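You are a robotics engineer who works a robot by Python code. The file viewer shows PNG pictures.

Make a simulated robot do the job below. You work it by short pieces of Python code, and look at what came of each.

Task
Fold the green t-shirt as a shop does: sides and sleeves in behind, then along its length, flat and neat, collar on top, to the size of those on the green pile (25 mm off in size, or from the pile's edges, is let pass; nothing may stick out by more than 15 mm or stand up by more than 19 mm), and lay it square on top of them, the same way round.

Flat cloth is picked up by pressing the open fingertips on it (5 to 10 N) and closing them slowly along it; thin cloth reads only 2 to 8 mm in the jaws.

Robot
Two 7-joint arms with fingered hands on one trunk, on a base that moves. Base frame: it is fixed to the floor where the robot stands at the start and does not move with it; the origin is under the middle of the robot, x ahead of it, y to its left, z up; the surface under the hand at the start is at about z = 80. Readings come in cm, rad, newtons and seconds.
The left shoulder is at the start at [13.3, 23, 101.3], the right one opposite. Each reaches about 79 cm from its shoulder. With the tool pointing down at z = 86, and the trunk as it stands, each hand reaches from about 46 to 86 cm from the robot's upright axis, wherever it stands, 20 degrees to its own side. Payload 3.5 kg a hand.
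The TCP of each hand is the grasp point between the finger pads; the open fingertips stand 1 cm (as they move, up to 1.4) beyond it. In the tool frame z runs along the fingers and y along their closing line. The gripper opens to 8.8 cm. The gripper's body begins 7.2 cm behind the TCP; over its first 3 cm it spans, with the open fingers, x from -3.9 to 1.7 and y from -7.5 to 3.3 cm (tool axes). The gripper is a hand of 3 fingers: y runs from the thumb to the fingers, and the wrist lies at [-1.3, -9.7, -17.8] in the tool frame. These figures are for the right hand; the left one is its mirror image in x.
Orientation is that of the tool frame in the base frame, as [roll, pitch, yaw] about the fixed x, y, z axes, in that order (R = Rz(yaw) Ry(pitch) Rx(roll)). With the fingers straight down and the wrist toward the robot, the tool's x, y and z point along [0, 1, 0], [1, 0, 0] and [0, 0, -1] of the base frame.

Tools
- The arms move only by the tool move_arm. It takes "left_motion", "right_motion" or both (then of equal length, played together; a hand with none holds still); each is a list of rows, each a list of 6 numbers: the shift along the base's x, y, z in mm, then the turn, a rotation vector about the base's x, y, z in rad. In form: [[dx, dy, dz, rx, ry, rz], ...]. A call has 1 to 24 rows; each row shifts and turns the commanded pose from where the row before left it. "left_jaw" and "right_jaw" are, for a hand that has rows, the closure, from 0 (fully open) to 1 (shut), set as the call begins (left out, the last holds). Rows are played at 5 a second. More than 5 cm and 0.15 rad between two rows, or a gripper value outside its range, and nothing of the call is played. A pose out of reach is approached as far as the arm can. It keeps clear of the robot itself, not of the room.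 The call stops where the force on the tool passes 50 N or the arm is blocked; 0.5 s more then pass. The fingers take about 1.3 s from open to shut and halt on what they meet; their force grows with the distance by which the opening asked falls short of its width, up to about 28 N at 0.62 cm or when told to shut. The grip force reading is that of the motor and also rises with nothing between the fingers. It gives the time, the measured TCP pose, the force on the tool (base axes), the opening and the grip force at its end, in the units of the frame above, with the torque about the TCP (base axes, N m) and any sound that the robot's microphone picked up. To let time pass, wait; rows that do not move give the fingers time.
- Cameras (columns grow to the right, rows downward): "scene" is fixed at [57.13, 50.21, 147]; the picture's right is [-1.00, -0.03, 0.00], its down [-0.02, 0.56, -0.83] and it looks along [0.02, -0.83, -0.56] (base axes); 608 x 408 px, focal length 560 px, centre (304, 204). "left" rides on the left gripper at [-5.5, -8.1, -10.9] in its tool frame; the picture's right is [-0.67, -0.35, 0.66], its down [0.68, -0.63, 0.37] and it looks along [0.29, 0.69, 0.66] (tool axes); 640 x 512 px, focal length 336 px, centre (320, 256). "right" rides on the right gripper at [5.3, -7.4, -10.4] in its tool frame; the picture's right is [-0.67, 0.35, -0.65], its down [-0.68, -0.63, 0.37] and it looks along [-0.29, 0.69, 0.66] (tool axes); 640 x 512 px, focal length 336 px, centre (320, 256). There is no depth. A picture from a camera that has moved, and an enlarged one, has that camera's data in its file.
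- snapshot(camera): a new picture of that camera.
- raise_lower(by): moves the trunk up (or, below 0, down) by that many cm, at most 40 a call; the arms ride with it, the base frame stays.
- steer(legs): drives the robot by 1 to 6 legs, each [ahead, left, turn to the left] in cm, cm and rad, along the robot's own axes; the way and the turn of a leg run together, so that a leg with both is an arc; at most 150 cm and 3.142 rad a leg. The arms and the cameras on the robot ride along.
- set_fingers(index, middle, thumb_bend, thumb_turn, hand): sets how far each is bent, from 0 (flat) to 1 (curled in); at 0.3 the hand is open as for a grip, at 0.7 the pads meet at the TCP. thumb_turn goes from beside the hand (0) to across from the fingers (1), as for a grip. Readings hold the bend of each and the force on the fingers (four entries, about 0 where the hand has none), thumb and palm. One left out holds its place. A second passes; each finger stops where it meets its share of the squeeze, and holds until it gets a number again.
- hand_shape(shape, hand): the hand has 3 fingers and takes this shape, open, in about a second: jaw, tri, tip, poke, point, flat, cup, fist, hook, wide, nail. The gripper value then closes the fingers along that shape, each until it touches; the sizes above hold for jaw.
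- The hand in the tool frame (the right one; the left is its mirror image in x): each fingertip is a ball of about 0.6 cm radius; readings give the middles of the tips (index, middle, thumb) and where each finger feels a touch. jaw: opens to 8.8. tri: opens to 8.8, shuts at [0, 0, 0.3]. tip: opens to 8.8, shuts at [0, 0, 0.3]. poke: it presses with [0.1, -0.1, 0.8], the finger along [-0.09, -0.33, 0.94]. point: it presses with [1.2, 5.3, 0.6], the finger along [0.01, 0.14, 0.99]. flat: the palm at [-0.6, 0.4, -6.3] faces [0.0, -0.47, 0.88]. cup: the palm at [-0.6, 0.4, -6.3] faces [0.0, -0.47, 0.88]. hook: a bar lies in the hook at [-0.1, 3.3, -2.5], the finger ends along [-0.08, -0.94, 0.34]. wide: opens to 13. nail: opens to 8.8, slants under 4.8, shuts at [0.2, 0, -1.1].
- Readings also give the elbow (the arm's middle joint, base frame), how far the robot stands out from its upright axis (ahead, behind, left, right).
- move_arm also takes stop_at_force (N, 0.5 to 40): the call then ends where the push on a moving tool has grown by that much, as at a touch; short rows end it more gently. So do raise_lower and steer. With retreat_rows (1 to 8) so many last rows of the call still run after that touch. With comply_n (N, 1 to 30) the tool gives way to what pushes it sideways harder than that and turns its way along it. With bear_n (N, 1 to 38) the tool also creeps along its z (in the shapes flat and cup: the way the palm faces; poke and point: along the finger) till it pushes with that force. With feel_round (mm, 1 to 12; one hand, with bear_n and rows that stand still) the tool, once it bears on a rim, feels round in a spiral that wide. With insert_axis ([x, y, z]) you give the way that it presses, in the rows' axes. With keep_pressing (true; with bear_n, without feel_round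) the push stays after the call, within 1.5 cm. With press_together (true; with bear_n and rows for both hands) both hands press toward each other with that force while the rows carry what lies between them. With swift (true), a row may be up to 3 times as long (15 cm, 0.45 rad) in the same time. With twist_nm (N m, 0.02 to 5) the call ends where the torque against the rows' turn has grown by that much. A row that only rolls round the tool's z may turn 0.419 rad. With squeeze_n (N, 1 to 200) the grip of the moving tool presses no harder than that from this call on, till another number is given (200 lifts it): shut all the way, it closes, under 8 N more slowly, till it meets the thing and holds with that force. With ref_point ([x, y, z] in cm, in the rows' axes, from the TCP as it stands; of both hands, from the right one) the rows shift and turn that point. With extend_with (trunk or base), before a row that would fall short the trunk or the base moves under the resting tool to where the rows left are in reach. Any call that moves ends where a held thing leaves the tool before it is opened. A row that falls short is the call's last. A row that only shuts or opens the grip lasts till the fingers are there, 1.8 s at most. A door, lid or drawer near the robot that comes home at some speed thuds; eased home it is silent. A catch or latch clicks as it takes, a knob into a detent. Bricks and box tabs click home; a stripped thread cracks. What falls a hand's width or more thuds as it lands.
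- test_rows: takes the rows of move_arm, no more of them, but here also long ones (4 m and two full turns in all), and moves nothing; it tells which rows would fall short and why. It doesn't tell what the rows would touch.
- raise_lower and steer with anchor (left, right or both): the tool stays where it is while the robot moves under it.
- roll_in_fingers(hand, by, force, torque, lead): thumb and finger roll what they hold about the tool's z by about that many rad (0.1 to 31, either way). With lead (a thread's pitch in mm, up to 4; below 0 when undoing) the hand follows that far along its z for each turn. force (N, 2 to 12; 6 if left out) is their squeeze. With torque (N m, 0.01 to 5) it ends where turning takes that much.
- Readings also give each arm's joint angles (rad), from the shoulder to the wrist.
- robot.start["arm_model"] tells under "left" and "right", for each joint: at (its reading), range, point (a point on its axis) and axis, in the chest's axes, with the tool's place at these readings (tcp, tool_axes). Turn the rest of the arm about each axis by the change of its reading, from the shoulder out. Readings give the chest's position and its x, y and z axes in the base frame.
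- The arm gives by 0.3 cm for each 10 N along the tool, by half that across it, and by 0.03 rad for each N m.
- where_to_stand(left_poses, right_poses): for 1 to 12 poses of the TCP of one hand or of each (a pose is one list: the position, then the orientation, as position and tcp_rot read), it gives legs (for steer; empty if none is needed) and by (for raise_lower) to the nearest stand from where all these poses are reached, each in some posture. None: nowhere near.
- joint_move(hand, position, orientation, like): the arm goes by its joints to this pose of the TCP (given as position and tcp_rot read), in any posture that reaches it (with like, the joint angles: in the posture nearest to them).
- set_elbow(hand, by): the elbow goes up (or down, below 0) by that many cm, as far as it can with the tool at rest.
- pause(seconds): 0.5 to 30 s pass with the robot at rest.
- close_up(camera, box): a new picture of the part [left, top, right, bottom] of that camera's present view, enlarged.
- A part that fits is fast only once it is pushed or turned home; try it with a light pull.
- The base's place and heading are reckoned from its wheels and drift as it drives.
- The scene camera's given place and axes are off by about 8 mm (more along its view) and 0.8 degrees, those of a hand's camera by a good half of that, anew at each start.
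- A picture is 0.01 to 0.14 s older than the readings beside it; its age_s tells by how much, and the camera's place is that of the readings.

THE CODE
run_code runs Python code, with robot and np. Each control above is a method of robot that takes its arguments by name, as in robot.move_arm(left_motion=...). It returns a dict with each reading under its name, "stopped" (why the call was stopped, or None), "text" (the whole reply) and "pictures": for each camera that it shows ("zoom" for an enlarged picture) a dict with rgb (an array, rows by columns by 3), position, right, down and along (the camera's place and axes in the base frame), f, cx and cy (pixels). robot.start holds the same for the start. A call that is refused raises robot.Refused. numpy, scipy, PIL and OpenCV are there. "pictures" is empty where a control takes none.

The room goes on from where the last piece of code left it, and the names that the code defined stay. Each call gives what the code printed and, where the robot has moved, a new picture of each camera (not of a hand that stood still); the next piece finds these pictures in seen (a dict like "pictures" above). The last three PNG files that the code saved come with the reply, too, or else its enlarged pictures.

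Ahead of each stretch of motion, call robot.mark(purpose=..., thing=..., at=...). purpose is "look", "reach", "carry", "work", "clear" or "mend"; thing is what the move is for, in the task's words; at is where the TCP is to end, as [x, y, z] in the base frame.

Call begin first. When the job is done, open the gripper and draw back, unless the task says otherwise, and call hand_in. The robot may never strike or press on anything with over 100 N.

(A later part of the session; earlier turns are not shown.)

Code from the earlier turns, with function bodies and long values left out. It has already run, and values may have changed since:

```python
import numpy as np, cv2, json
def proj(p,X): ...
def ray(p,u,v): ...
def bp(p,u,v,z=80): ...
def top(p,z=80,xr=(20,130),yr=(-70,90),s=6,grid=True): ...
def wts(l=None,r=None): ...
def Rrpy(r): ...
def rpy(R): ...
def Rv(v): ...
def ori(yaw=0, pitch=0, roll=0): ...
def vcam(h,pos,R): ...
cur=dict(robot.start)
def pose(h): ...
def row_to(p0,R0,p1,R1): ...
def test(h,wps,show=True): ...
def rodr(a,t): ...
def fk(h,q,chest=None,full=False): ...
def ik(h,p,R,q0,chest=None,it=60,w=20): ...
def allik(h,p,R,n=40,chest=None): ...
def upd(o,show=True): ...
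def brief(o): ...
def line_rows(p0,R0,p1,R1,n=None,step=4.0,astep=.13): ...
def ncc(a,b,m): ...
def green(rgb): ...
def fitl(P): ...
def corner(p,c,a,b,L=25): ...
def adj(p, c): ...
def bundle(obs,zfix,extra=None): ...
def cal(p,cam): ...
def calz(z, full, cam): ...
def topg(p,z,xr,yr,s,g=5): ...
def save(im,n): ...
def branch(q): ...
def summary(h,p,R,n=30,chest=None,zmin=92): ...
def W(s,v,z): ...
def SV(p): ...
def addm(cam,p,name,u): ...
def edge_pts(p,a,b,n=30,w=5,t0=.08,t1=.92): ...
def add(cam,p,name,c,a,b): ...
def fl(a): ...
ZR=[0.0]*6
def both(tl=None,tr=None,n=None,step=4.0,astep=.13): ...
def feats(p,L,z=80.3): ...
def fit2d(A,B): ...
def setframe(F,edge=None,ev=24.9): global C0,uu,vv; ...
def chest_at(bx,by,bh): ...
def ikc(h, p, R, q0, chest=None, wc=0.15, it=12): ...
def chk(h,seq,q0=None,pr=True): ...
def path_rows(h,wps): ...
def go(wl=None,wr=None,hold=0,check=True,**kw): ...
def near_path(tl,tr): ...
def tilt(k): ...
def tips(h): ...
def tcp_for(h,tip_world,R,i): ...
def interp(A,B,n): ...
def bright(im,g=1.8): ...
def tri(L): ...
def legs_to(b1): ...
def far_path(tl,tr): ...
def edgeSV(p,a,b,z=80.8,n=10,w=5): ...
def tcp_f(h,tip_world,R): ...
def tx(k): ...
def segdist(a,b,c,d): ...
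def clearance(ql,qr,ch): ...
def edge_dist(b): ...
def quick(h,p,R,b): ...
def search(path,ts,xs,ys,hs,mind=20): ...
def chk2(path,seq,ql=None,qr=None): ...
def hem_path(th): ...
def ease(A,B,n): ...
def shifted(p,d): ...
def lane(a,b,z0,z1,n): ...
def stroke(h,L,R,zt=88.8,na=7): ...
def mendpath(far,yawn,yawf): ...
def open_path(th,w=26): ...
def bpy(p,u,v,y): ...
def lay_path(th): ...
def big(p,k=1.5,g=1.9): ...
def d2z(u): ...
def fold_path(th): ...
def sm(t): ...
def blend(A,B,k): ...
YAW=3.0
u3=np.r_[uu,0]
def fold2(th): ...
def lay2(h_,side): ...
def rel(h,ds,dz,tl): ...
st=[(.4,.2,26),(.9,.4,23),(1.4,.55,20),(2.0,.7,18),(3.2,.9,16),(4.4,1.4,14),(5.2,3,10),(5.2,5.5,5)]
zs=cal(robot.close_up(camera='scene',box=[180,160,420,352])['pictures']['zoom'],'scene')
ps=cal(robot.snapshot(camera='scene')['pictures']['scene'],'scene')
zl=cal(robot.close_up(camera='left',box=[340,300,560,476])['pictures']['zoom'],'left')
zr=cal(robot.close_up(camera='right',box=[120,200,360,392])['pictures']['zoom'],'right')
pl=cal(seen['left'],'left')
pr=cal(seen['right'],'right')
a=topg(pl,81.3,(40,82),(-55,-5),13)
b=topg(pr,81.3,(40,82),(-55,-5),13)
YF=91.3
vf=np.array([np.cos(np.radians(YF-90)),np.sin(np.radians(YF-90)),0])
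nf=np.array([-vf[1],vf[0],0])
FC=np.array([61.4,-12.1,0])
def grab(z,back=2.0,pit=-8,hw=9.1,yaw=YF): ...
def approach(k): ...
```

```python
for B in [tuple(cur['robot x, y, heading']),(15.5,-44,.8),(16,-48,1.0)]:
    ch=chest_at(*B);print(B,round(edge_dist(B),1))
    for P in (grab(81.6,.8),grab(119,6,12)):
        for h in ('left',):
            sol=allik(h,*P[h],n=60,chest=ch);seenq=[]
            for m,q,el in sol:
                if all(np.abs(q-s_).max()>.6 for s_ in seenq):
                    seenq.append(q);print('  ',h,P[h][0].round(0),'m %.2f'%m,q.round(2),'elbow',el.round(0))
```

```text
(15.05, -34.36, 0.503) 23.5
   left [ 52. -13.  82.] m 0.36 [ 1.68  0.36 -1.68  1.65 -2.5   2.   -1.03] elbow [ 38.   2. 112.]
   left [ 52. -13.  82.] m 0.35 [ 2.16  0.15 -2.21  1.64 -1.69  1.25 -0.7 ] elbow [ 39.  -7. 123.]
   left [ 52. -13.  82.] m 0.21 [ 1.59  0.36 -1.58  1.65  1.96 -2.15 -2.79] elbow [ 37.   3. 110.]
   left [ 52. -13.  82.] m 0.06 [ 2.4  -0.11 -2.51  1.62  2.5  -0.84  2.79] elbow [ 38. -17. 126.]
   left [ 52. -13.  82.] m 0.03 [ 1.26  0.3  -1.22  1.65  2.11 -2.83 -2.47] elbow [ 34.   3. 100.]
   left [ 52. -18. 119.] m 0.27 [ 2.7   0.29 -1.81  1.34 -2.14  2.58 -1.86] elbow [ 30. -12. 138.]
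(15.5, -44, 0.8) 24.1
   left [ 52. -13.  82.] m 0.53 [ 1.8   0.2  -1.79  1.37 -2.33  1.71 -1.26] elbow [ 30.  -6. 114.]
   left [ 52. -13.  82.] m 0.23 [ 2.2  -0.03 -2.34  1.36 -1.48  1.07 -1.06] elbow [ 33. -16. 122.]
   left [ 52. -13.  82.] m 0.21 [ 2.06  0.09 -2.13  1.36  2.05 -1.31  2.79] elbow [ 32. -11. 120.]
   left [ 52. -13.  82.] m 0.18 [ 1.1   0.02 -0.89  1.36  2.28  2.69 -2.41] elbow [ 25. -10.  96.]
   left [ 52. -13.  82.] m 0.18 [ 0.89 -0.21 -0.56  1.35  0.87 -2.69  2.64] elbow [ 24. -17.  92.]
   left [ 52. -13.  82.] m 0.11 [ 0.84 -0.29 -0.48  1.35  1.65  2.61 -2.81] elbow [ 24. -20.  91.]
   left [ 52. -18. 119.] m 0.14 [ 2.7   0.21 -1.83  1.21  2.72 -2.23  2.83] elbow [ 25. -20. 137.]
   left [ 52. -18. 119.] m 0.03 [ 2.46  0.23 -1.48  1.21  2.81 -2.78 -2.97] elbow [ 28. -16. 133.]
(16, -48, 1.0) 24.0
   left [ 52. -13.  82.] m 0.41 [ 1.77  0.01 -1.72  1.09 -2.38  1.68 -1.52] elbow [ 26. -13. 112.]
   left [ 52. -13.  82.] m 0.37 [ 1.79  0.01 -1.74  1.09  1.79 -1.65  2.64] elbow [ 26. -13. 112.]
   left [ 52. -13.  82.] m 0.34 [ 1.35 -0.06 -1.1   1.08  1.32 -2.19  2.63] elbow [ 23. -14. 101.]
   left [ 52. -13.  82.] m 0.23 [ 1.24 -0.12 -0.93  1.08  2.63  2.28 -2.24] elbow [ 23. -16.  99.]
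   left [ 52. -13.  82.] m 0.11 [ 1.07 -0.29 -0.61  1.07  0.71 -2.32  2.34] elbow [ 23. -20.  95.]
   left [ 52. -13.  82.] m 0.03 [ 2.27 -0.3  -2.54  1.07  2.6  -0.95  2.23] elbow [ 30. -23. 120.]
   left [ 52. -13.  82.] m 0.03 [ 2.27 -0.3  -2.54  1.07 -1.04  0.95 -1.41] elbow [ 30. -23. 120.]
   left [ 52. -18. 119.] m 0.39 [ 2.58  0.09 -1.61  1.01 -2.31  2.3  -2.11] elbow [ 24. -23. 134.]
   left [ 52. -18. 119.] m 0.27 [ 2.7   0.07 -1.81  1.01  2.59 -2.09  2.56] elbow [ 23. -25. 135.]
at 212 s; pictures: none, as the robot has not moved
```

```python
print(cur['trunk travel left (down, up)'])
def grab(z,back=2.0,pit=-8,hw=9.1,rot=0,dl=-24,dr=0,c=None):
    Rz=Rv([0,0,np.radians(rot)]);c=(FC-nf*back if c is None else np.r_[c,0])+[0,0,z]
    T=Rv(Rz@vf*np.radians(pit))
    return dict(left=(c-Rz@vf*hw,T@ori(YF+dl+rot)),right=(c+Rz@vf*hw,T@ori(YF+dr+rot)))
def approach(k):
    T=grab(87,0.8);out={}
    for h in('left','right'):
        p0,R0=pose(h);y0=-87 if h=='left' else 93;y1=YF-24 if h=='left' else YF
        p_=p0+(T[h][0]-p0)*k;p_[2]+=1.5*np.sin(np.pi*k)
        out[h]=(p_,Rv(vf*np.radians(5*(1-k)-8*k))@ori(y0+(y1-y0)*k))
    return out
print(grab(87)['right'][1].round(2))
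for B in [tuple(cur['robot x, y, heading']),(15.5,-41,.7)]:
    print(B)
    seq=[(approach(k),B) for k in(.15,.3,.45,.6,.75,.9,1)]+[(grab(81.6,.8),B),(grab(90,3,0),B),(grab(100,5,5),B),(grab(110,7,12),B),(grab(116,8,15),B),(grab(120,9,15,rot=-15),B),(grab(120,12,15,rot=-35),B)]
    _=chk2(None,seq)
```

```text
[-20.9, 24.6]
[[-1.   -0.02  0.  ]
 [-0.02  0.99 -0.14]
 [-0.   -0.14 -0.99]]
(15.05, -34.36, 0.503)
 [ 15.05 -34.36   0.5 ] L err 0.0 m 0.52 [ 1.9  0.1 -1.6  1.6  1.6 -0.8  0.6] ez 116 | R err 0.0 m 0.62 [ 0.6  1.4 -0.5  1.7  2.2 -1.2 -0.5] ez 107 | clear 21
 [ 15.05 -34.36   0.5 ] L err 0.0 m 0.65 [ 1.8  0.3 -1.6  1.8  1.3 -1.   1.3] ez 116 | R err 0.0 m 0.77 [ 0.7  1.3 -0.5  1.7  2.1 -1.3 -0.3] ez 105 | clear 20
 [ 15.05 -34.36   0.5 ] L err 0.0 m 0.54 [ 1.7  0.3 -1.5  2.   1.2 -1.4  1.8] ez 113 | R err 0.0 m 0.81 [ 0.9  1.1 -0.6  1.7  2.  -1.3 -0.2] ez 104 | clear 20
 [ 15.05 -34.36   0.5 ] L err 0.0 m 0.48 [ 1.7  0.4 -1.5  2.   1.3 -1.7  2.2] ez 111 | R err 0.0 m 0.88 [ 1.   1.  -0.7  1.6  1.9 -1.4 -0. ] ez 104 | clear 19
 [ 15.05 -34.36   0.5 ] L err 0.0 m 0.36 [ 1.6  0.4 -1.5  2.   1.5 -2.   2.6] ez 111 | R err 0.0 m 0.98 [ 1.1  0.9 -0.8  1.5  1.8 -1.4  0. ] ez 103 | clear 19
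 [ 15.05 -34.36   0.5 ] L err 0.0 m 0.07 [ 2.2  0.3 -2.   2.   1.6 -1.3  2.9] ez 127 | R err 0.0 m 1.10 [ 1.2  0.7 -0.8  1.4  1.8 -1.4  0.1] ez 103 | clear 18
 [ 15.05 -34.36   0.5 ] L err 0.0 m 0.15 [ 2.5  0.1 -2.4  1.9  1.9 -0.8  2.9] ez 131 | R err 0.0 m 1.01 [ 1.2  0.6 -0.9  1.3  1.7 -1.4  0.1] ez 103 | clear 18
 [ 15.05 -34.36   0.5 ] L err 0.0 m 0.08 [ 2.4 -0.1 -2.5  1.8  1.9 -0.7  2.9] ez 127 | R err 0.0 m 0.95 [ 1.2  0.5 -0.9  1.2  1.6 -1.3 -0. ] ez 101 | clear 18
 [ 15.05 -34.36   0.5 ] L err 0.0 m 0.19 [ 2.6  0.  -2.3  1.8  2.1 -1.   2.8] ez 132 | R err 0.0 m 1.07 [ 1.2  0.7 -0.8  1.4  1.8 -1.4  0.1] ez 103 | clear 18
 [ 15.05 -34.36   0.5 ] L err 0.0 m 0.22 [ 2.7  0.2 -2.1  1.8  2.3 -1.4  2.8] ez 136 | R err 0.0 m 0.93 [ 1.2  0.9 -0.7  1.6  1.9 -1.5  0.1] ez 107 | clear 18
 [ 15.05 -34.36   0.5 ] L err 0.0 m 0.21 [ 2.7  0.3 -1.9  1.7  2.6 -1.8  2.8] ez 139 | R err 0.0 m 0.77 [ 1.3  1.  -0.5  1.6  2.1 -1.5  0.2] ez 111 | clear 18
 [ 15.05 -34.36   0.5 ] L err 0.0 m 0.17 [ 2.8  0.3 -1.9  1.5  2.7 -2.1  2.8] ez 139 | R err 0.0 m 0.67 [ 1.4  1.  -0.5  1.5  2.2 -1.6  0.2] ez 113 | clear 18
 [ 15.05 -34.36   0.5 ] L err 0.0 m 0.28 [ 2.7  0.5 -1.7  1.7  2.5 -2.1  2.6] ez 140 | R err 0.0 m 0.76 [ 1.5  1.1 -0.5  1.7  2.1 -1.6  0.5] ez 116 | clear 18
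 [ 15.05 -34.36   0.5 ] L err 0.0 m 0.48 [ 2.5  0.6 -1.4  1.8  2.2 -2.   2.4] ez 137 | R err 0.0 m 0.55 [ 1.4  1.4 -0.5  2.   2.  -1.6  1. ] ez 119 | clear 18
(15.5, -41, 0.7)
 [ 15.5 -41.    0.7] L err 0.0 m 0.51 [ 1.8  0.1 -1.5  1.6  1.7 -0.9  0.3] ez 114 | R err 0.0 m 0.65 [ 0.3  1.6 -0.3  1.9  2.2 -0.9 -0.5] ez 111 | clear 21
 [ 15.5 -41.    0.7] L err 0.0 m 0.66 [ 1.8  0.3 -1.5  1.8  1.4 -0.9  0.9] ez 114 | R err 0.0 m 0.66 [ 0.6  1.4 -0.5  1.9  2.  -1.1 -0.2] ez 108 | clear 20
 [ 15.5 -41.    0.7] L err 0.0 m 0.60 [ 1.7  0.3 -1.5  1.9  1.2 -1.2  1.5] ez 113 | R err 0.0 m 0.70 [ 0.7  1.3 -0.6  1.8  1.9 -1.2 -0. ] ez 106 | clear 20
 [ 15.5 -41.    0.7] L err 0.0 m 0.55 [ 1.6  0.4 -1.5  2.   1.2 -1.5  1.9] ez 111 | R err 0.0 m 0.78 [ 0.9  1.1 -0.7  1.7  1.8 -1.3  0.1] ez 105 | clear 19
 [ 15.5 -41.    0.7] L err 0.0 m 0.57 [ 1.6  0.4 -1.4  1.9  1.3 -1.8  2.3] ez 110 | R err 0.0 m 0.91 [ 1.   1.  -0.7  1.6  1.8 -1.3  0.2] ez 104 | clear 19
 [ 15.5 -41.    0.7] L err 0.0 m 0.37 [ 1.6  0.4 -1.4  1.9  1.5 -1.9  2.6] ez 110 | R err 0.0 m 1.07 [ 1.1  0.8 -0.8  1.4  1.7 -1.4  0.2] ez 103 | clear 18
 [ 15.5 -41.    0.7] L err 0.0 m 0.19 [ 1.7  0.5 -1.6  1.8  1.7 -1.8  2.8] ez 114 | R err 0.0 m 1.12 [ 1.2  0.7 -0.8  1.3  1.7 -1.4  0.2] ez 103 | clear 18
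 [ 15.5 -41.    0.7] L err 0.0 m 0.21 [ 1.5  0.4 -1.5  1.7  1.5 -1.9  2.8] ez 107 | R err 0.0 m 1.06 [ 1.1  0.7 -0.8  1.2  1.6 -1.3  0.1] ez 101 | clear 18
 [ 15.5 -41.    0.7] L err 0.0 m 0.17 [ 2.2  0.3 -2.   1.8  1.9 -1.4  2.8] ez 127 | R err 0.0 m 1.01 [ 1.1  0.8 -0.7  1.5  1.7 -1.3  0.2] ez 103 | clear 18
 [ 15.5 -41.    0.7] L err 0.0 m 0.28 [ 2.5  0.3 -2.   1.7  2.1 -1.5  2.7] ez 134 | R err 0.0 m 0.89 [ 1.2  1.  -0.6  1.6  1.9 -1.4  0.3] ez 107 | clear 18
 [ 15.5 -41.    0.7] L err 0.0 m 0.31 [ 2.6  0.3 -1.8  1.6  2.4 -1.9  2.7] ez 137 | R err 0.0 m 0.84 [ 1.2  1.1 -0.5  1.7  2.  -1.5  0.3] ez 111 | clear 18
 [ 15.5 -41.    0.7] L err 0.0 m 0.30 [ 2.7  0.3 -1.7  1.5  2.5 -2.1  2.7] ez 138 | R err 0.0 m 0.74 [ 1.3  1.1 -0.4  1.6  2.1 -1.5  0.3] ez 113 | clear 18
 [ 15.5 -41.    0.7] L err 0.0 m 0.41 [ 2.6  0.5 -1.5  1.6  2.3 -2.1  2.5] ez 137 | R err 0.0 m 0.75 [ 1.4  1.3 -0.5  1.8  2.  -1.6  0.7] ez 117 | clear 18
 [ 15.5 -41.    0.7] L err 0.0 m 0.63 [ 2.3  0.6 -1.3  1.7  2.  -2.   2.2] ez 133 | R err 0.0 m 0.48 [ 1.4  1.5 -0.5  2.   2.  -1.6  1.1] ez 120 | clear 18
at 212 s; pictures: none, as the robot has not moved
```

```python
B3=(15.5,-43,0.75)
robot.mark(purpose='reach',thing='green t-shirt: fold edge',at=fl(grab(86.5,.8)['left'][0]))
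o=upd(robot.steer(legs=legs_to(B3)))
B=tuple(cur['robot x, y, heading'])
def yaw_of(R): return np.degrees(np.arctan2(R[1,1],R[0,1]))
def approach(k,z=86.8):
    T=grab(z,0.8,-12);out={}
    for h in('left','right'):
        p0,R0=pose(h);y0=yaw_of(R0);y1=YF-22 if h=='left' else YF
        p_=p0+(T[h][0]-p0)*k;p_[2]+=1.0*np.sin(np.pi*k)
        out[h]=(p_,Rv(vf*np.radians(5*(1-k)-12*k))@ori(y0+(y1-y0)*k))
    return out
_=chk2(None,[(approach(k),B) for k in(.15,.3,.45,.6,.75,.9,1)]+[(grab(81.6,.8,-12,dl=-22),B),(grab(81.6,2.6,-12,dl=-22),B),(grab(90,3,-4,dl=-22),B)])
ks=np.arange(1,20)/19
wl=[approach(k)['left'] for k in ks];wr=[approach(k)['right'] for k in ks]
print(robot.test_rows(left_motion=path_rows('left',wl),right_motion=path_rows('right',wr))['text'])
```

```text
t 213.7 stopped None base [15.38, -43.0, 0.751]
  left [54.06, -44.08, 88.46] [-3.054, 0.0, 0.302] F [3.3, -0.9, -0.5] gap 2.96 grip 0.1 q [1.829, -0.086, -1.475, 1.3, 2.054, -0.962, -0.12]
  right [74.81, -39.3, 88.48] [3.049, -0.002, -2.839] F [0.5, 0.8, -1.1] gap 2.91 grip 0.0 q [0.461, 1.499, -0.447, 1.679, 2.452, -1.148, -0.782]
 [ 15.38 -43.     0.75] L err 0.0 m 0.51 [ 1.8  0.1 -1.6  1.6  1.6 -0.8  0.5] ez 115 | R err 0.0 m 0.64 [ 0.6  1.4 -0.5  1.7  2.2 -1.2 -0.5] ez 107 | clear 21
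 [ 15.38 -43.     0.75] L err 0.0 m 0.64 [ 1.8  0.2 -1.6  1.8  1.3 -0.9  1.1] ez 114 | R err 0.0 m 0.78 [ 0.7  1.3 -0.5  1.7  2.1 -1.3 -0.3] ez 106 | clear 20
 [ 15.38 -43.     0.75] L err 0.0 m 0.66 [ 1.7  0.3 -1.5  1.9  1.2 -1.2  1.5] ez 112 | R err 0.0 m 0.86 [ 0.9  1.2 -0.6  1.7  2.  -1.3 -0.1] ez 105 | clear 20
 [ 15.38 -43.     0.75] L err 0.0 m 0.62 [ 1.6  0.4 -1.4  1.9  1.2 -1.5  1.9] ez 110 | R err 0.0 m 0.93 [ 1.   1.1 -0.7  1.6  1.9 -1.4  0. ] ez 104 | clear 19
 [ 15.38 -43.     0.75] L err 0.0 m 0.65 [ 1.6  0.4 -1.4  1.9  1.3 -1.7  2.2] ez 109 | R err 0.0 m 1.03 [ 1.1  0.9 -0.8  1.5  1.8 -1.4  0.1] ez 104 | clear 19
 [ 15.38 -43.     0.75] L err 0.0 m 0.47 [ 1.5  0.4 -1.4  1.8  1.5 -1.9  2.5] ez 109 | R err 0.0 m 1.13 [ 1.2  0.8 -0.8  1.4  1.7 -1.5  0.2] ez 104 | clear 18
 [ 15.38 -43.     0.75] L err 0.0 m 0.31 [ 1.6  0.5 -1.4  1.7  1.6 -1.9  2.7] ez 111 | R err 0.0 m 1.12 [ 1.2  0.7 -0.8  1.2  1.7 -1.5  0.2] ez 104 | clear 18
 [ 15.38 -43.     0.75] L err 0.0 m 0.35 [ 1.5  0.4 -1.4  1.6  1.5 -1.9  2.7] ez 106 | R err 0.0 m 1.06 [ 1.1  0.7 -0.8  1.2  1.6 -1.4  0.1] ez 101 | clear 18
 [ 15.38 -43.     0.75] L err 0.0 m 0.31 [ 1.4  0.3 -1.4  1.6  1.5 -1.9  2.7] ez 104 | R err 0.0 m 1.11 [ 1.1  0.7 -0.8  1.3  1.6 -1.4  0.2] ez 101 | clear 18
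 [ 15.38 -43.     0.75] L err 0.0 m 0.19 [ 2.   0.4 -1.7  1.7  1.8 -1.7  2.8] ez 120 | R err 0.0 m 1.06 [ 1.1  0.8 -0.7  1.5  1.7 -1.4  0.2] ez 104 | clear 18
every row is in reach
left fingertips at the last pose, as now bent (base frame): [[53.5, -11.3, 86.1], [52.3, -10.9, 86.0], [51.6, -15.0, 87.0]]
right fingertips at the last pose, as now bent (base frame): [[69.9, -10.8, 86.1], [71.3, -10.8, 86.1], [70.5, -14.8, 87.0]]
at 214 s; pictures: scene, right, left
```

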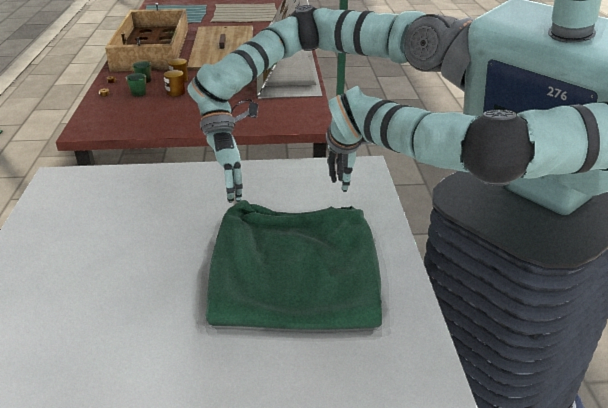

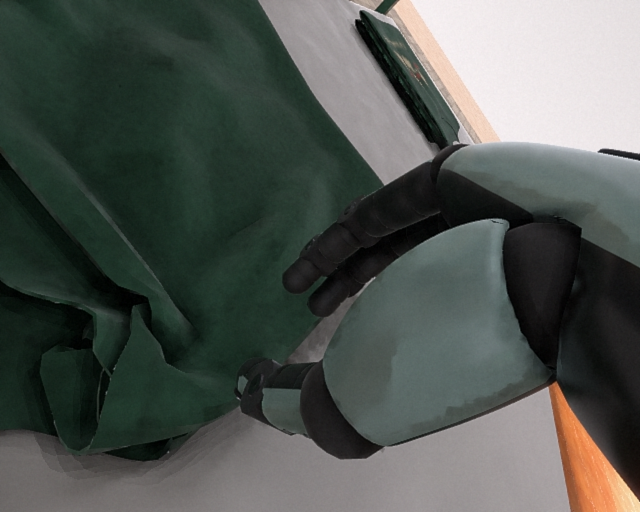

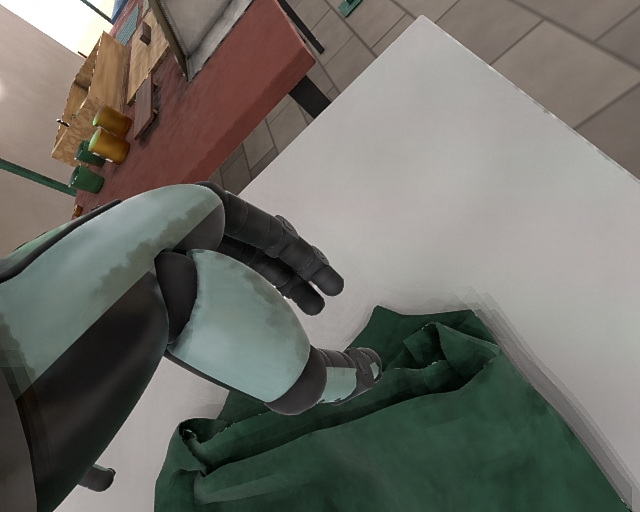

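```python
o=go(wl=wl,wr=wr,left_jaw=.52,right_jaw=.52)
zs=cal(robot.close_up(camera='scene',box=[180,220,420,380])['pictures']['zoom'],'scene')
im=np.ascontiguousarray(big(zs,1.6,1.5))
for h in('left','right'):
  for t in tips(h):
    u,d_=proj(zs,t);cv2.circle(im,(int(u[0]*1.6),int(u[1]*1.6)),int(.6*zs['f']*1.6/d_),(255,0,0),1)
save(im,'zs.png')
pl=cal(robot.snapshot(camera='left')['pictures']['left'],'left');pr=cal(robot.snapshot(camera='right')['pictures']['right'],'right')
a=topg(pl,81.6,(42,82),(-25,0),20);b=topg(pr,81.6,(42,82),(-25,0),20);save(bright(np.hstack([a,b]),1.8),'t1.png');print(tips('left').round(1),tips('right').round(1),pl['position'],pr['position'])
```

```text
t 218.5 stopped None base [15.38, -42.99, 0.751]
  left [52.35, -13.03, 86.73] [-2.949, 0.075, 2.783] F [-0.7, -0.5, -0.1] gap 4.16 grip 0.1 q [1.922, 0.429, -1.803, 1.7, 1.698, -1.463, 2.672]
  right [70.48, -12.67, 86.74] [-2.927, -0.003, -3.121] F [0.1, 0.2, -0.4] gap 4.12 grip 0.1 q [1.279, 0.785, -0.993, 1.276, 1.765, -1.365, 0.234]
[[ 53.8 -10.8  86. ]
 [ 52.5 -10.4  85.8]
 [ 51.4 -15.5  87.1]] [[ 69.9 -10.1  85.9]
 [ 71.3 -10.1  85.9]
 [ 70.6 -15.3  87.1]] [ 54.33972894 -20.13149576  99.63877179] [ 65.6380343  -16.84096031  97.13556272]
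at 219 s; pictures: scene, right, left, zs.png, t1.png
```

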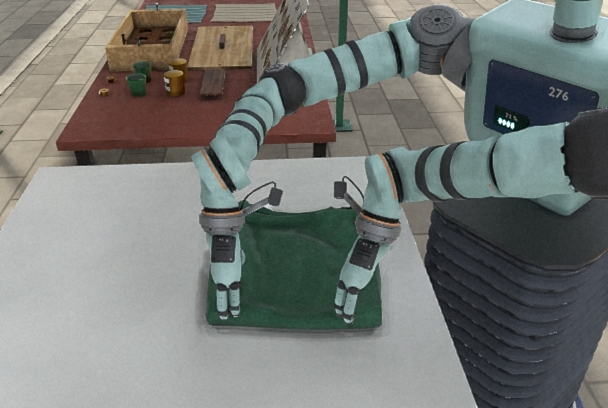

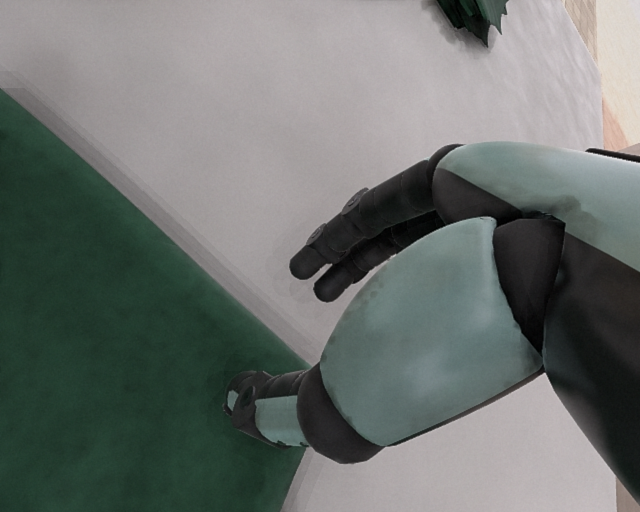

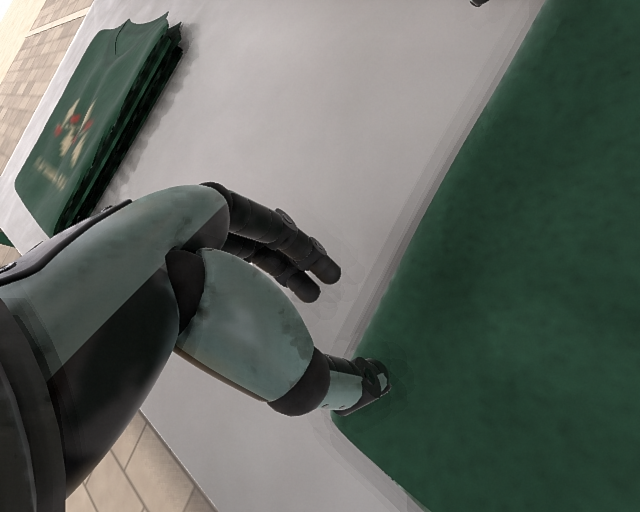

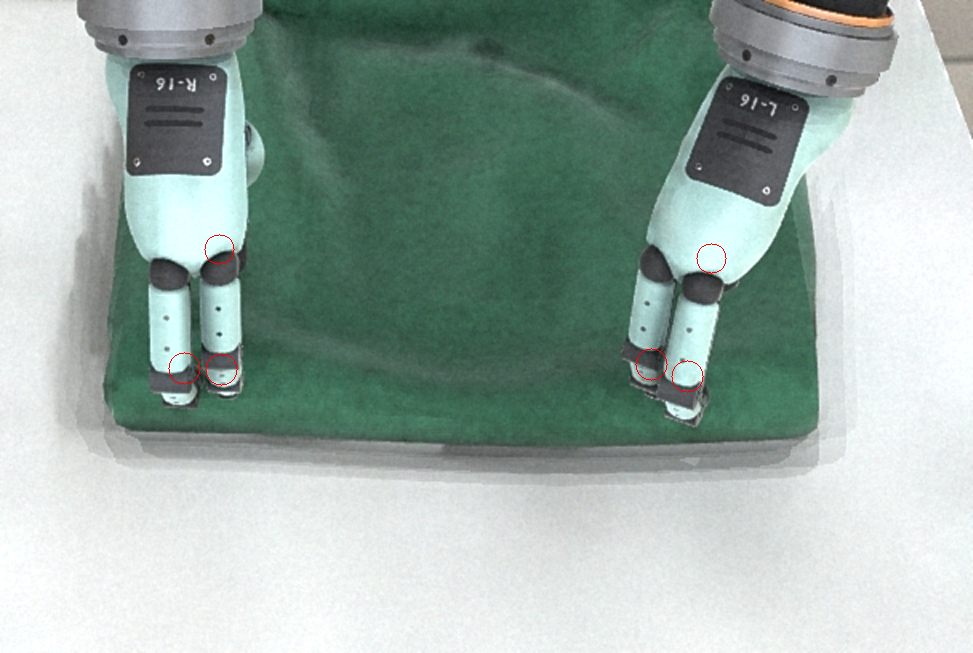

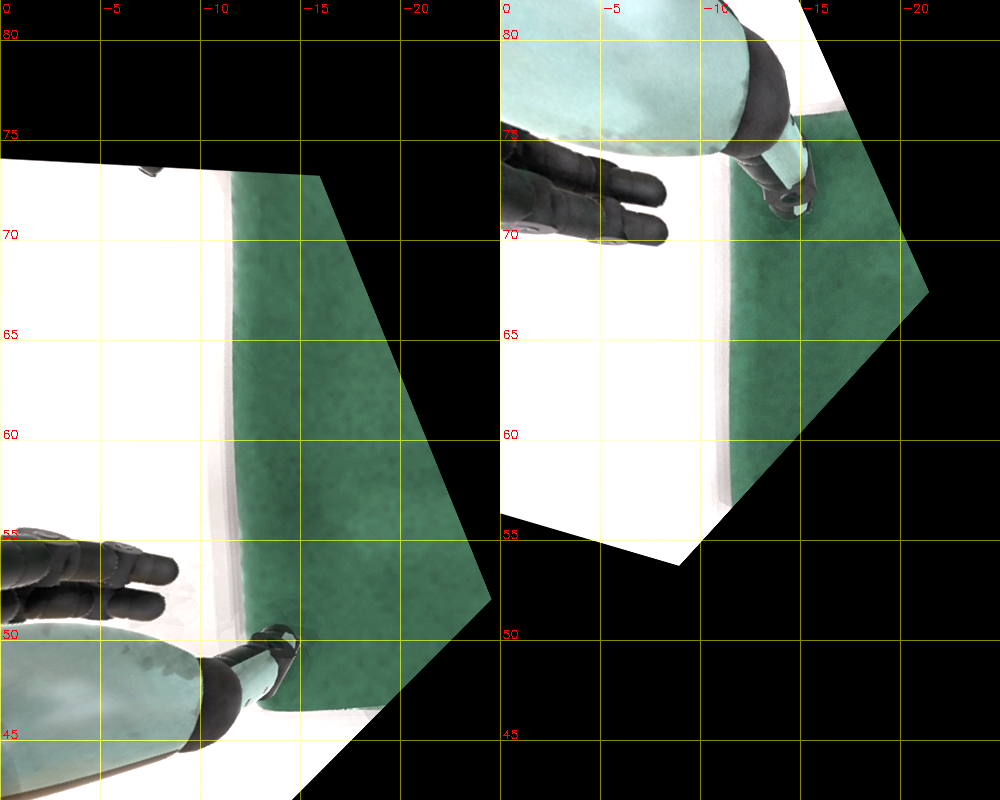

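```python
TL=(np.array([52.4,-13.15,81.8]),pose('left')[1]);TR=(np.array([70.4,-12.8,81.75]),pose('right')[1])
o=go(wl=interp(pose('left'),TL,4),wr=interp(pose('right'),TR,4))
o=upd(robot.move_arm(left_motion=[ZR]*3,right_motion=[ZR]*3,bear_n=6,keep_pressing=True))
print(tips('left').round(2),tips('right').round(2),cur['left_finger forces'],cur['right_finger forces'])
zl=robot.close_up(camera='left',box=[240,220,480,412])['pictures']['zoom']
zr=robot.close_up(camera='right',box=[160,220,400,412])['pictures']['zoom']
save(np.hstack([big(zl,1.1,1.8),big(zr,1.1,1.8)]),'zl.png')
zs=cal(robot.close_up(camera='scene',box=[180,220,420,380])['pictures']['zoom'],'scene');save(big(zs,1.6,1.5),'zs.png')
```

```text
t 219.7 stopped None base [15.38, -42.99, 0.751]
  left [52.44, -13.22, 81.8] [-2.949, 0.075, 2.783] F [-0.4, 0.2, 0.4] gap 4.16 grip 0.1 q [1.827, 0.365, -1.843, 1.634, 1.592, -1.421, 2.69]
  right [70.35, -12.77, 81.78] [-2.927, -0.003, -3.12] F [-1.2, 0.7, 0.8] gap 4.14 grip 0.0 q [1.206, 0.733, -1.002, 1.22, 1.684, -1.274, 0.164]
t 220.9 stopped None base [15.38, -42.99, 0.751]
  left [52.37, -13.23, 81.5] [-2.951, 0.075, 2.783] F [0.1, 0.5, 4.9] gap 4.22 grip 0.0 q [1.82, 0.36, -1.847, 1.627, 1.581, -1.419, 2.691]
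  right [70.36, -12.8, 81.62] [-2.932, -0.002, -3.119] F [-1.4, 2.2, 4.5] gap 4.26 grip 0.0 q [1.201, 0.731, -0.998, 1.213, 1.681, -1.265, 0.152]
[[ 53.83 -11.01  80.73]
 [ 52.5  -10.58  80.59]
 [ 51.37 -15.89  81.8 ]] [[ 69.76 -10.23  80.81]
 [ 71.16 -10.25  80.79]
 [ 70.39 -15.55  81.92]] [0.0, 3.9, 0.1, 0.0, 0.0, 0.0] [4.8, 0.0, 0.1, 0.0, 0.1, 0.0]
at 221 s; pictures: scene, right, left, zl.png, zs.png
```

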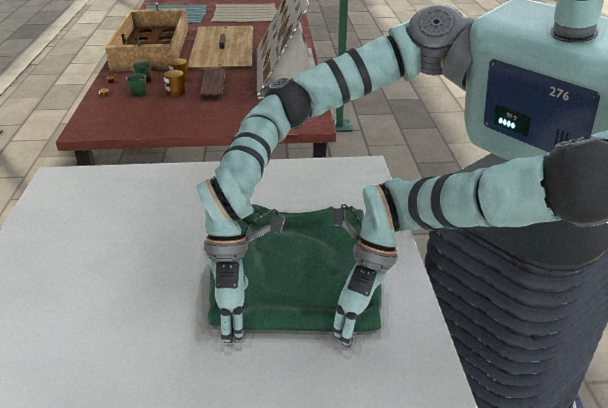

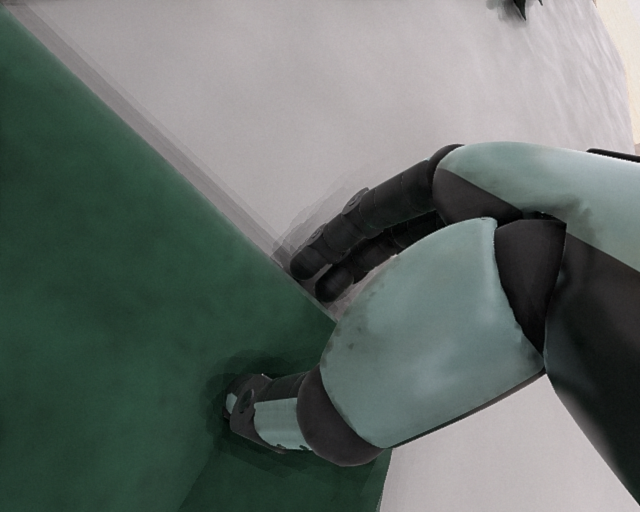

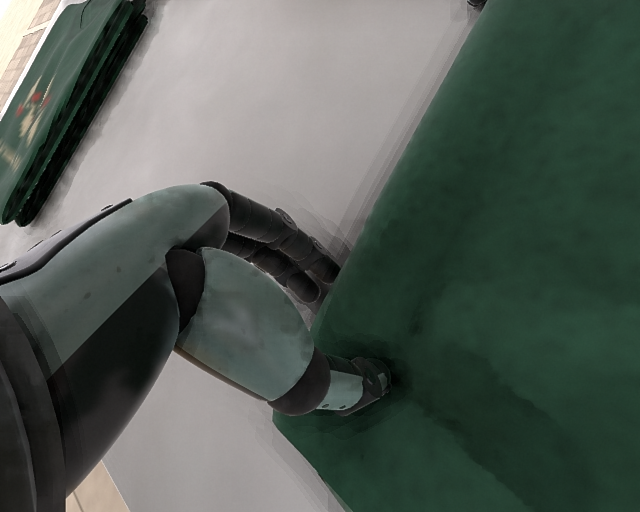

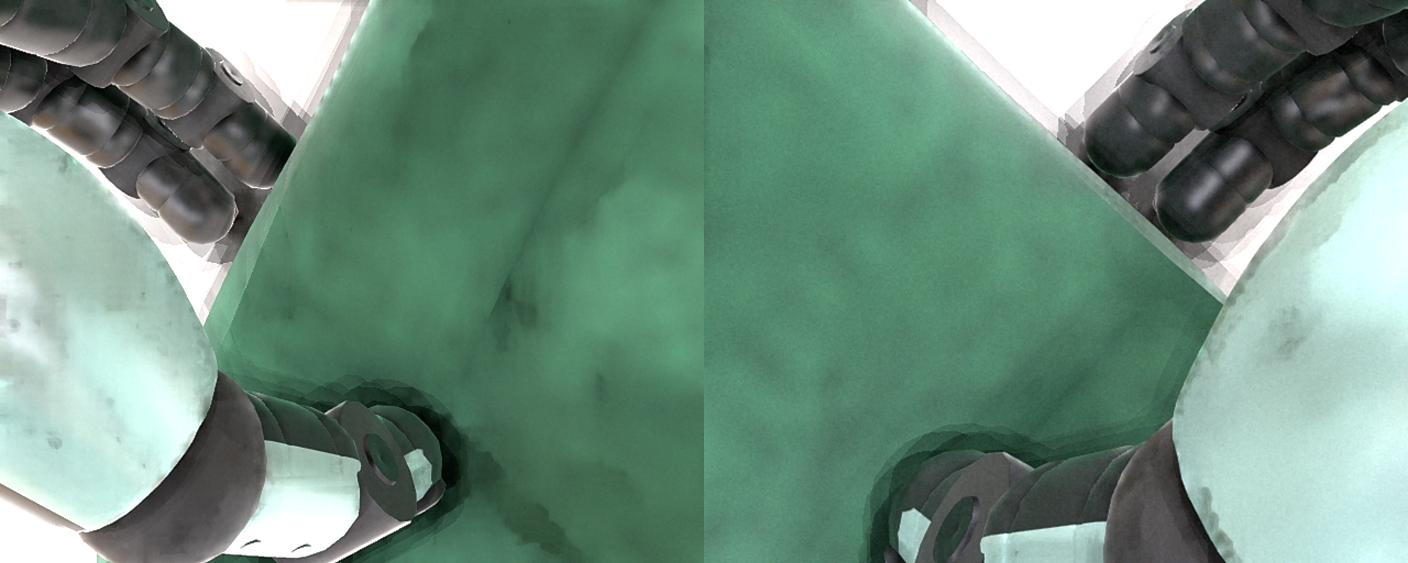

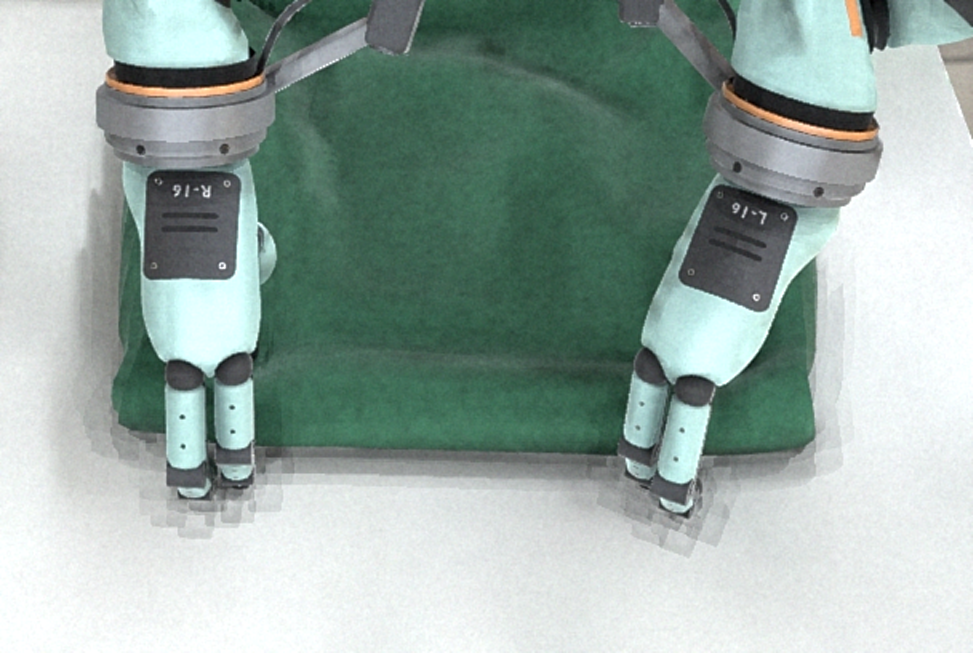

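```python
yl=np.radians(YF-22);yr=np.radians(YF)
dl=-np.array([np.cos(yl),np.sin(yl)])*1.35;dr=-np.array([np.cos(yr),np.sin(yr)])*1.35
o=upd(robot.move_arm(left_motion=[fl([*dl,-.3,0,0,0])]*10+[ZR]*4,right_motion=[fl([*dr,-.3,0,0,0])]*10+[ZR]*4,left_jaw=1,right_jaw=1,squeeze_n=7.5,bear_n=6))
print(tips('left').round(2),tips('right').round(2),cur['left_finger forces'],cur['right_finger forces'])
zl=robot.close_up(camera='left',box=[240,220,480,412])['pictures']['zoom']
zr=robot.close_up(camera='right',box=[160,220,400,412])['pictures']['zoom']
save(np.hstack([big(zl,1.1,1.8),big(zr,1.1,1.8)]),'zl.png')
zs=cal(robot.close_up(camera='scene',box=[180,220,420,380])['pictures']['zoom'],'scene');save(big(zs,1.6,1.5),'zs.png')
```

```text
t 224.2 stopped None base [15.38, -42.99, 0.751]
  left [51.98, -14.52, 81.33] [-2.947, 0.079, 2.784] F [0.7, 1.6, 6.1] gap 0.0 grip 8.1 q [1.824, 0.339, -1.848, 1.644, 1.585, -1.428, 2.735]
  right [70.32, -14.06, 81.38] [-2.927, -0.002, -3.121] F [-1.9, 3.2, 5.8] gap 0.51 grip 8.1 q [1.178, 0.766, -0.998, 1.264, 1.677, -1.265, 0.166]
[[ 52.37 -14.58  81.1 ]
 [ 51.09 -14.3   80.84]
 [ 51.45 -16.14  81.36]] [[ 69.75 -13.9   80.91]
 [ 71.2  -13.49  80.99]
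 [ 70.42 -15.42  81.43]] [0.1, 0.1, 0.0, 0.0, 0.0, 0.0] [0.0, 0.0, 0.0, 0.0, 0.0, 0.0]
at 225 s; pictures: scene, right, left, zl.png, zs.png
```

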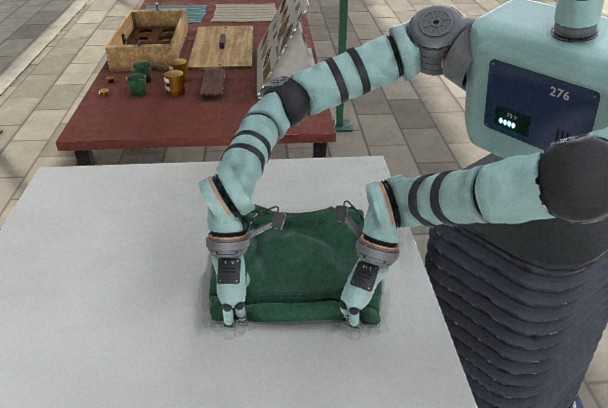

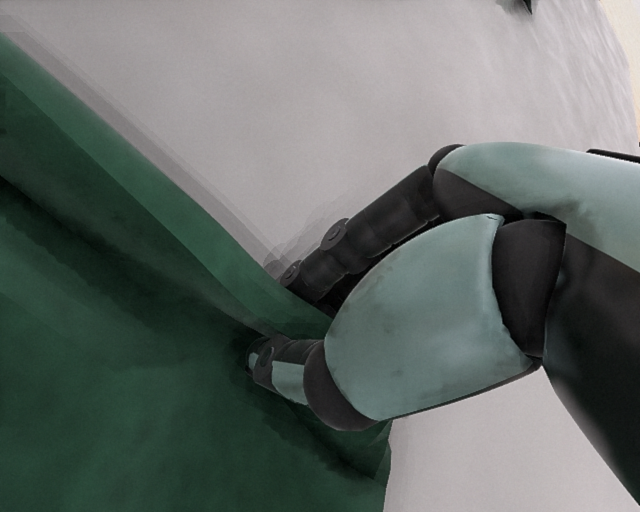

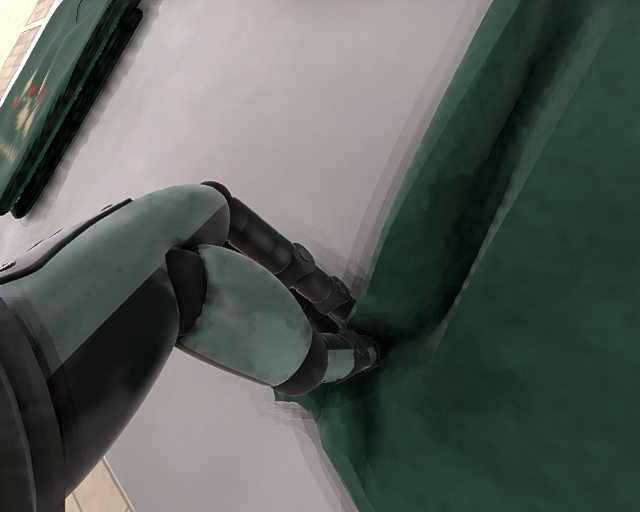

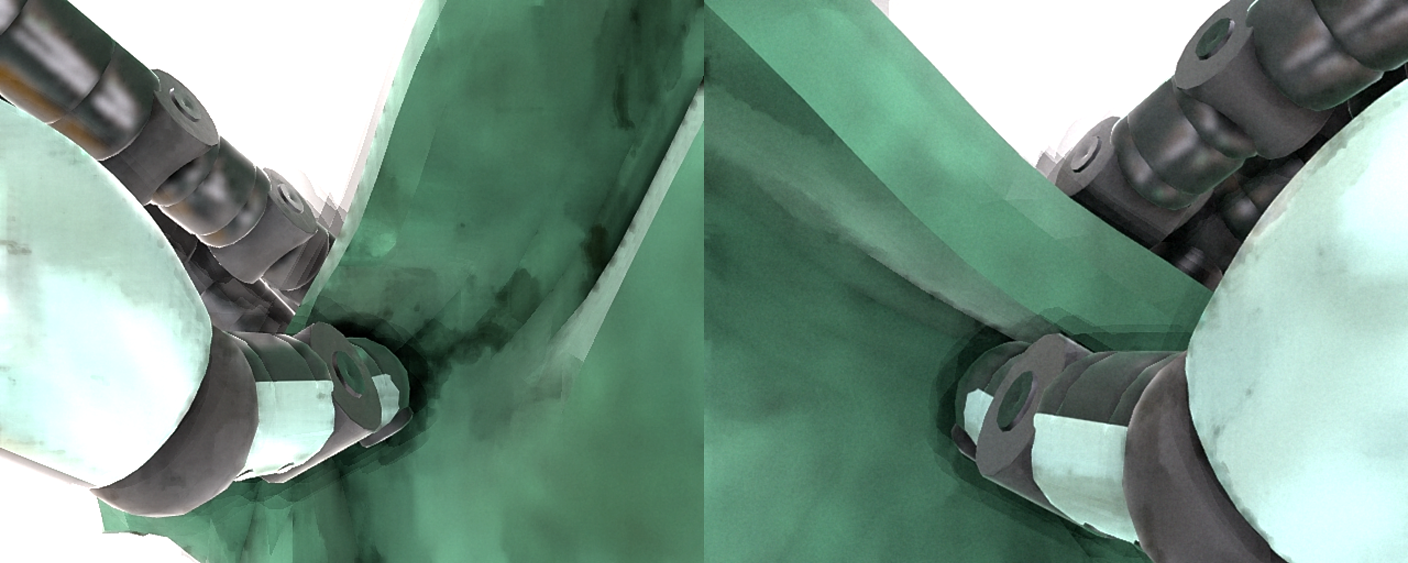

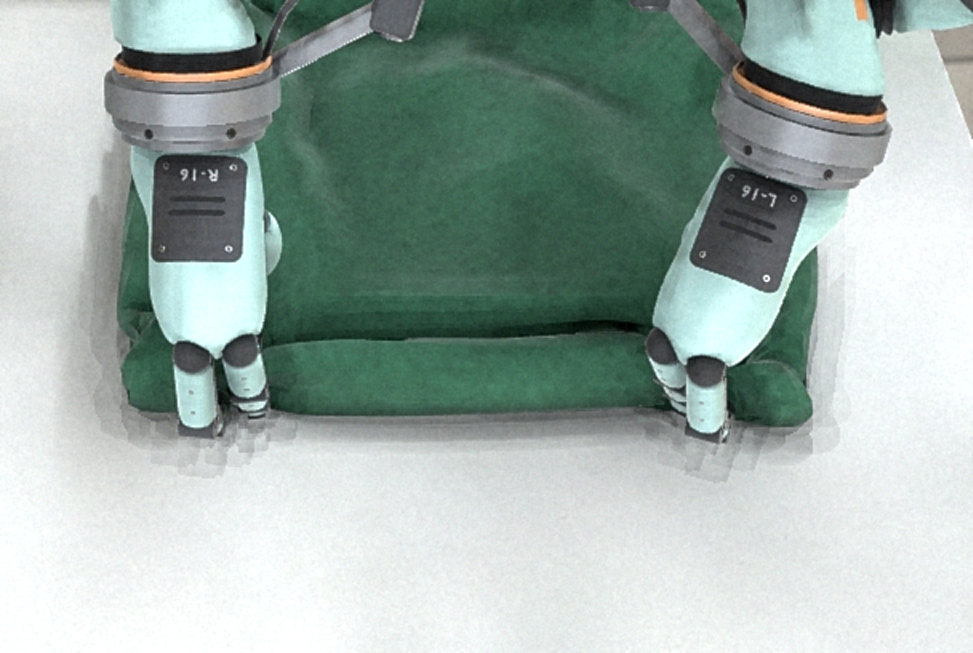

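```python
robot.mark(purpose='carry',thing='folded green t-shirt',at=[52,-17,100])
CG=(pose('left')[0]+pose('right')[0])/2;HW=np.linalg.norm((pose('left')[0]-pose('right')[0])[:2])/2;print(CG,HW)
def lift(z):
    k=np.clip((z-81.35)/14,0,1)
    return grab(z,pit=-12+14*k+6*np.clip((z-95)/20,0,1),hw=HW+.15*k,dl=-22,c=CG[:2]-nf[:2]*0.16*(z-81.35))
zz=[81.7,82.8,84.6,86.8,89.3,92,94.7,97.4,100]
o=go(wl=[lift(z)['left'] for z in zz],wr=[lift(z)['right'] for z in zz],left_jaw=1,right_jaw=1,squeeze_n=18)
zs=cal(robot.close_up(camera='scene',box=[150,150,450,350])['pictures']['zoom'],'scene');save(big(zs,1.6,1.5),'zs.png')
```

```text
[ 61.15  -14.29   81.355] 9.172883952171201
t 227.5 stopped None base [15.38, -42.99, 0.751]
  left [51.87, -17.51, 99.72] [3.081, -0.023, 2.785] F [2.6, 0.1, -0.7] gap 0.0 grip 18.2 q [2.325, 0.326, -1.777, 1.737, 2.084, -1.763, 2.824]
  right [70.59, -17.23, 99.75] [3.082, 0.003, -3.119] F [-2.3, 0.4, -1.6] gap 0.0 grip 18.2 q [1.232, 1.115, -0.785, 1.658, 1.89, -1.283, 0.272]
at 228 s; pictures: scene, right, left, zs.png
```

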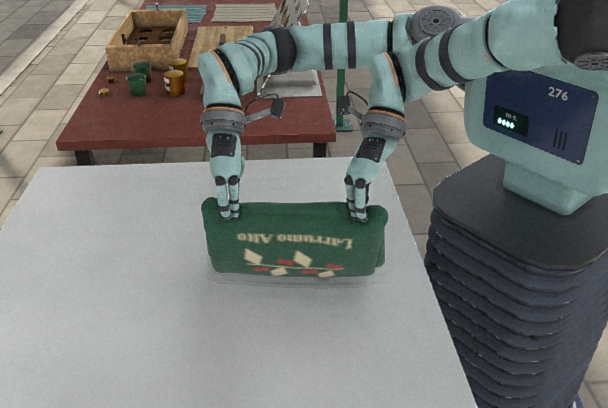

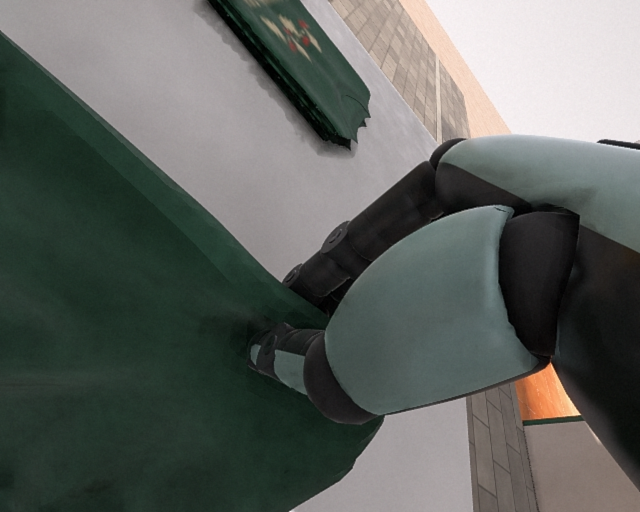

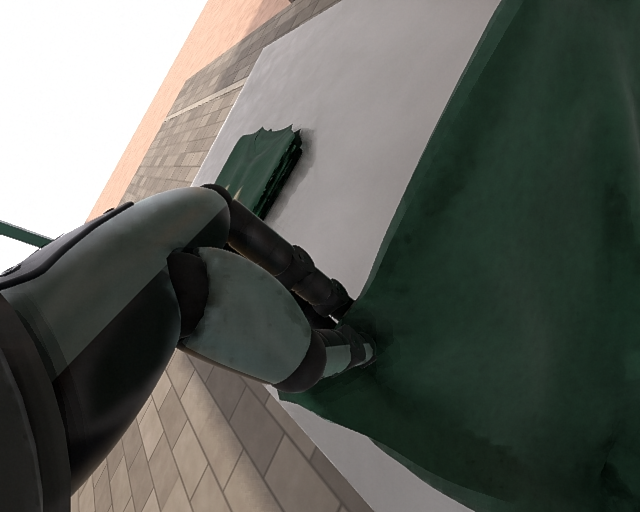

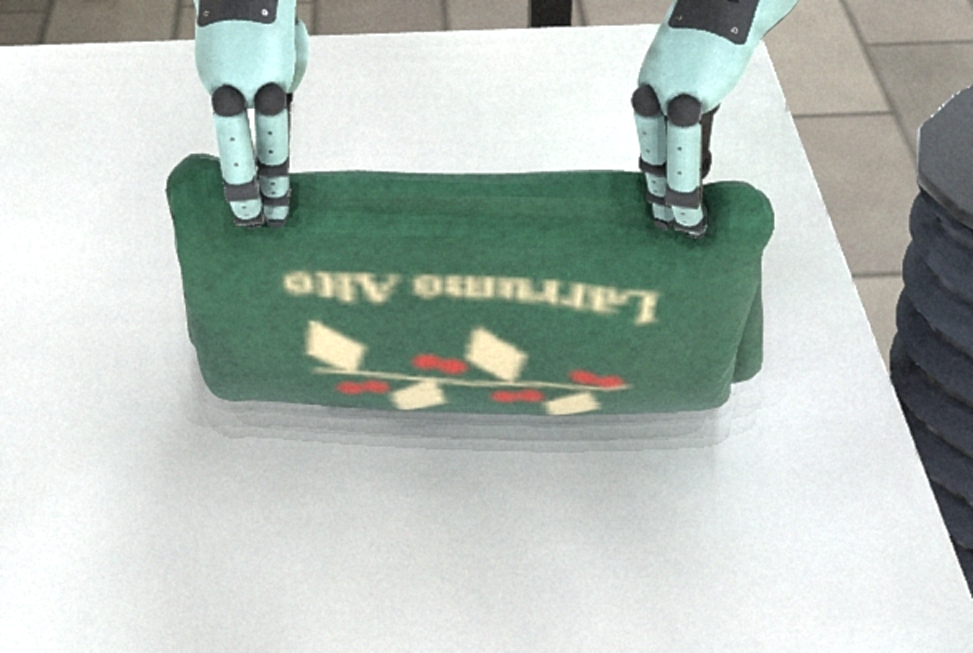

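```python
def lift2(z):
    k=np.clip((z-108)/12,0,1)
    return grab(z,pit=2+6*np.clip((z-95)/20,0,1),hw=HW+.15,dl=-22,rot=-10*k*k,c=CG[:2]-nf[:2]*(0.16*(z-81.35)+0.12*(z-100)))
zz=[102.5,105,107.5,110,112.3,114.4,116.3,118,119.2,120]
robot.mark(purpose='carry',thing='folded green t-shirt',at=fl(lift2(120)['left'][0]))
o=go(wl=[lift2(z)['left'] for z in zz],wr=[lift2(z)['right'] for z in zz],hold=2)
zs=cal(robot.close_up(camera='scene',box=[140,60,460,290])['pictures']['zoom'],'scene');save(big(zs,1.6,1.5),'zs.png')
```

```text
t 230.7 stopped None base [15.38, -42.99, 0.751]
  left [52.18, -21.48, 120.01] [3.016, -0.054, 2.611] F [2.3, -1.0, -0.3] gap 0.0 grip 18.4 q [2.616, 0.429, -1.56, 1.515, 2.414, -2.037, 2.48]
  right [70.61, -24.27, 119.94] [2.997, -0.003, 2.994] F [-2.9, 2.2, -2.1] gap 0.0 grip 18.2 q [1.56, 1.391, -0.703, 1.688, 2.238, -1.571, 0.564]
at 231 s; pictures: scene, right, left, zs.png
```

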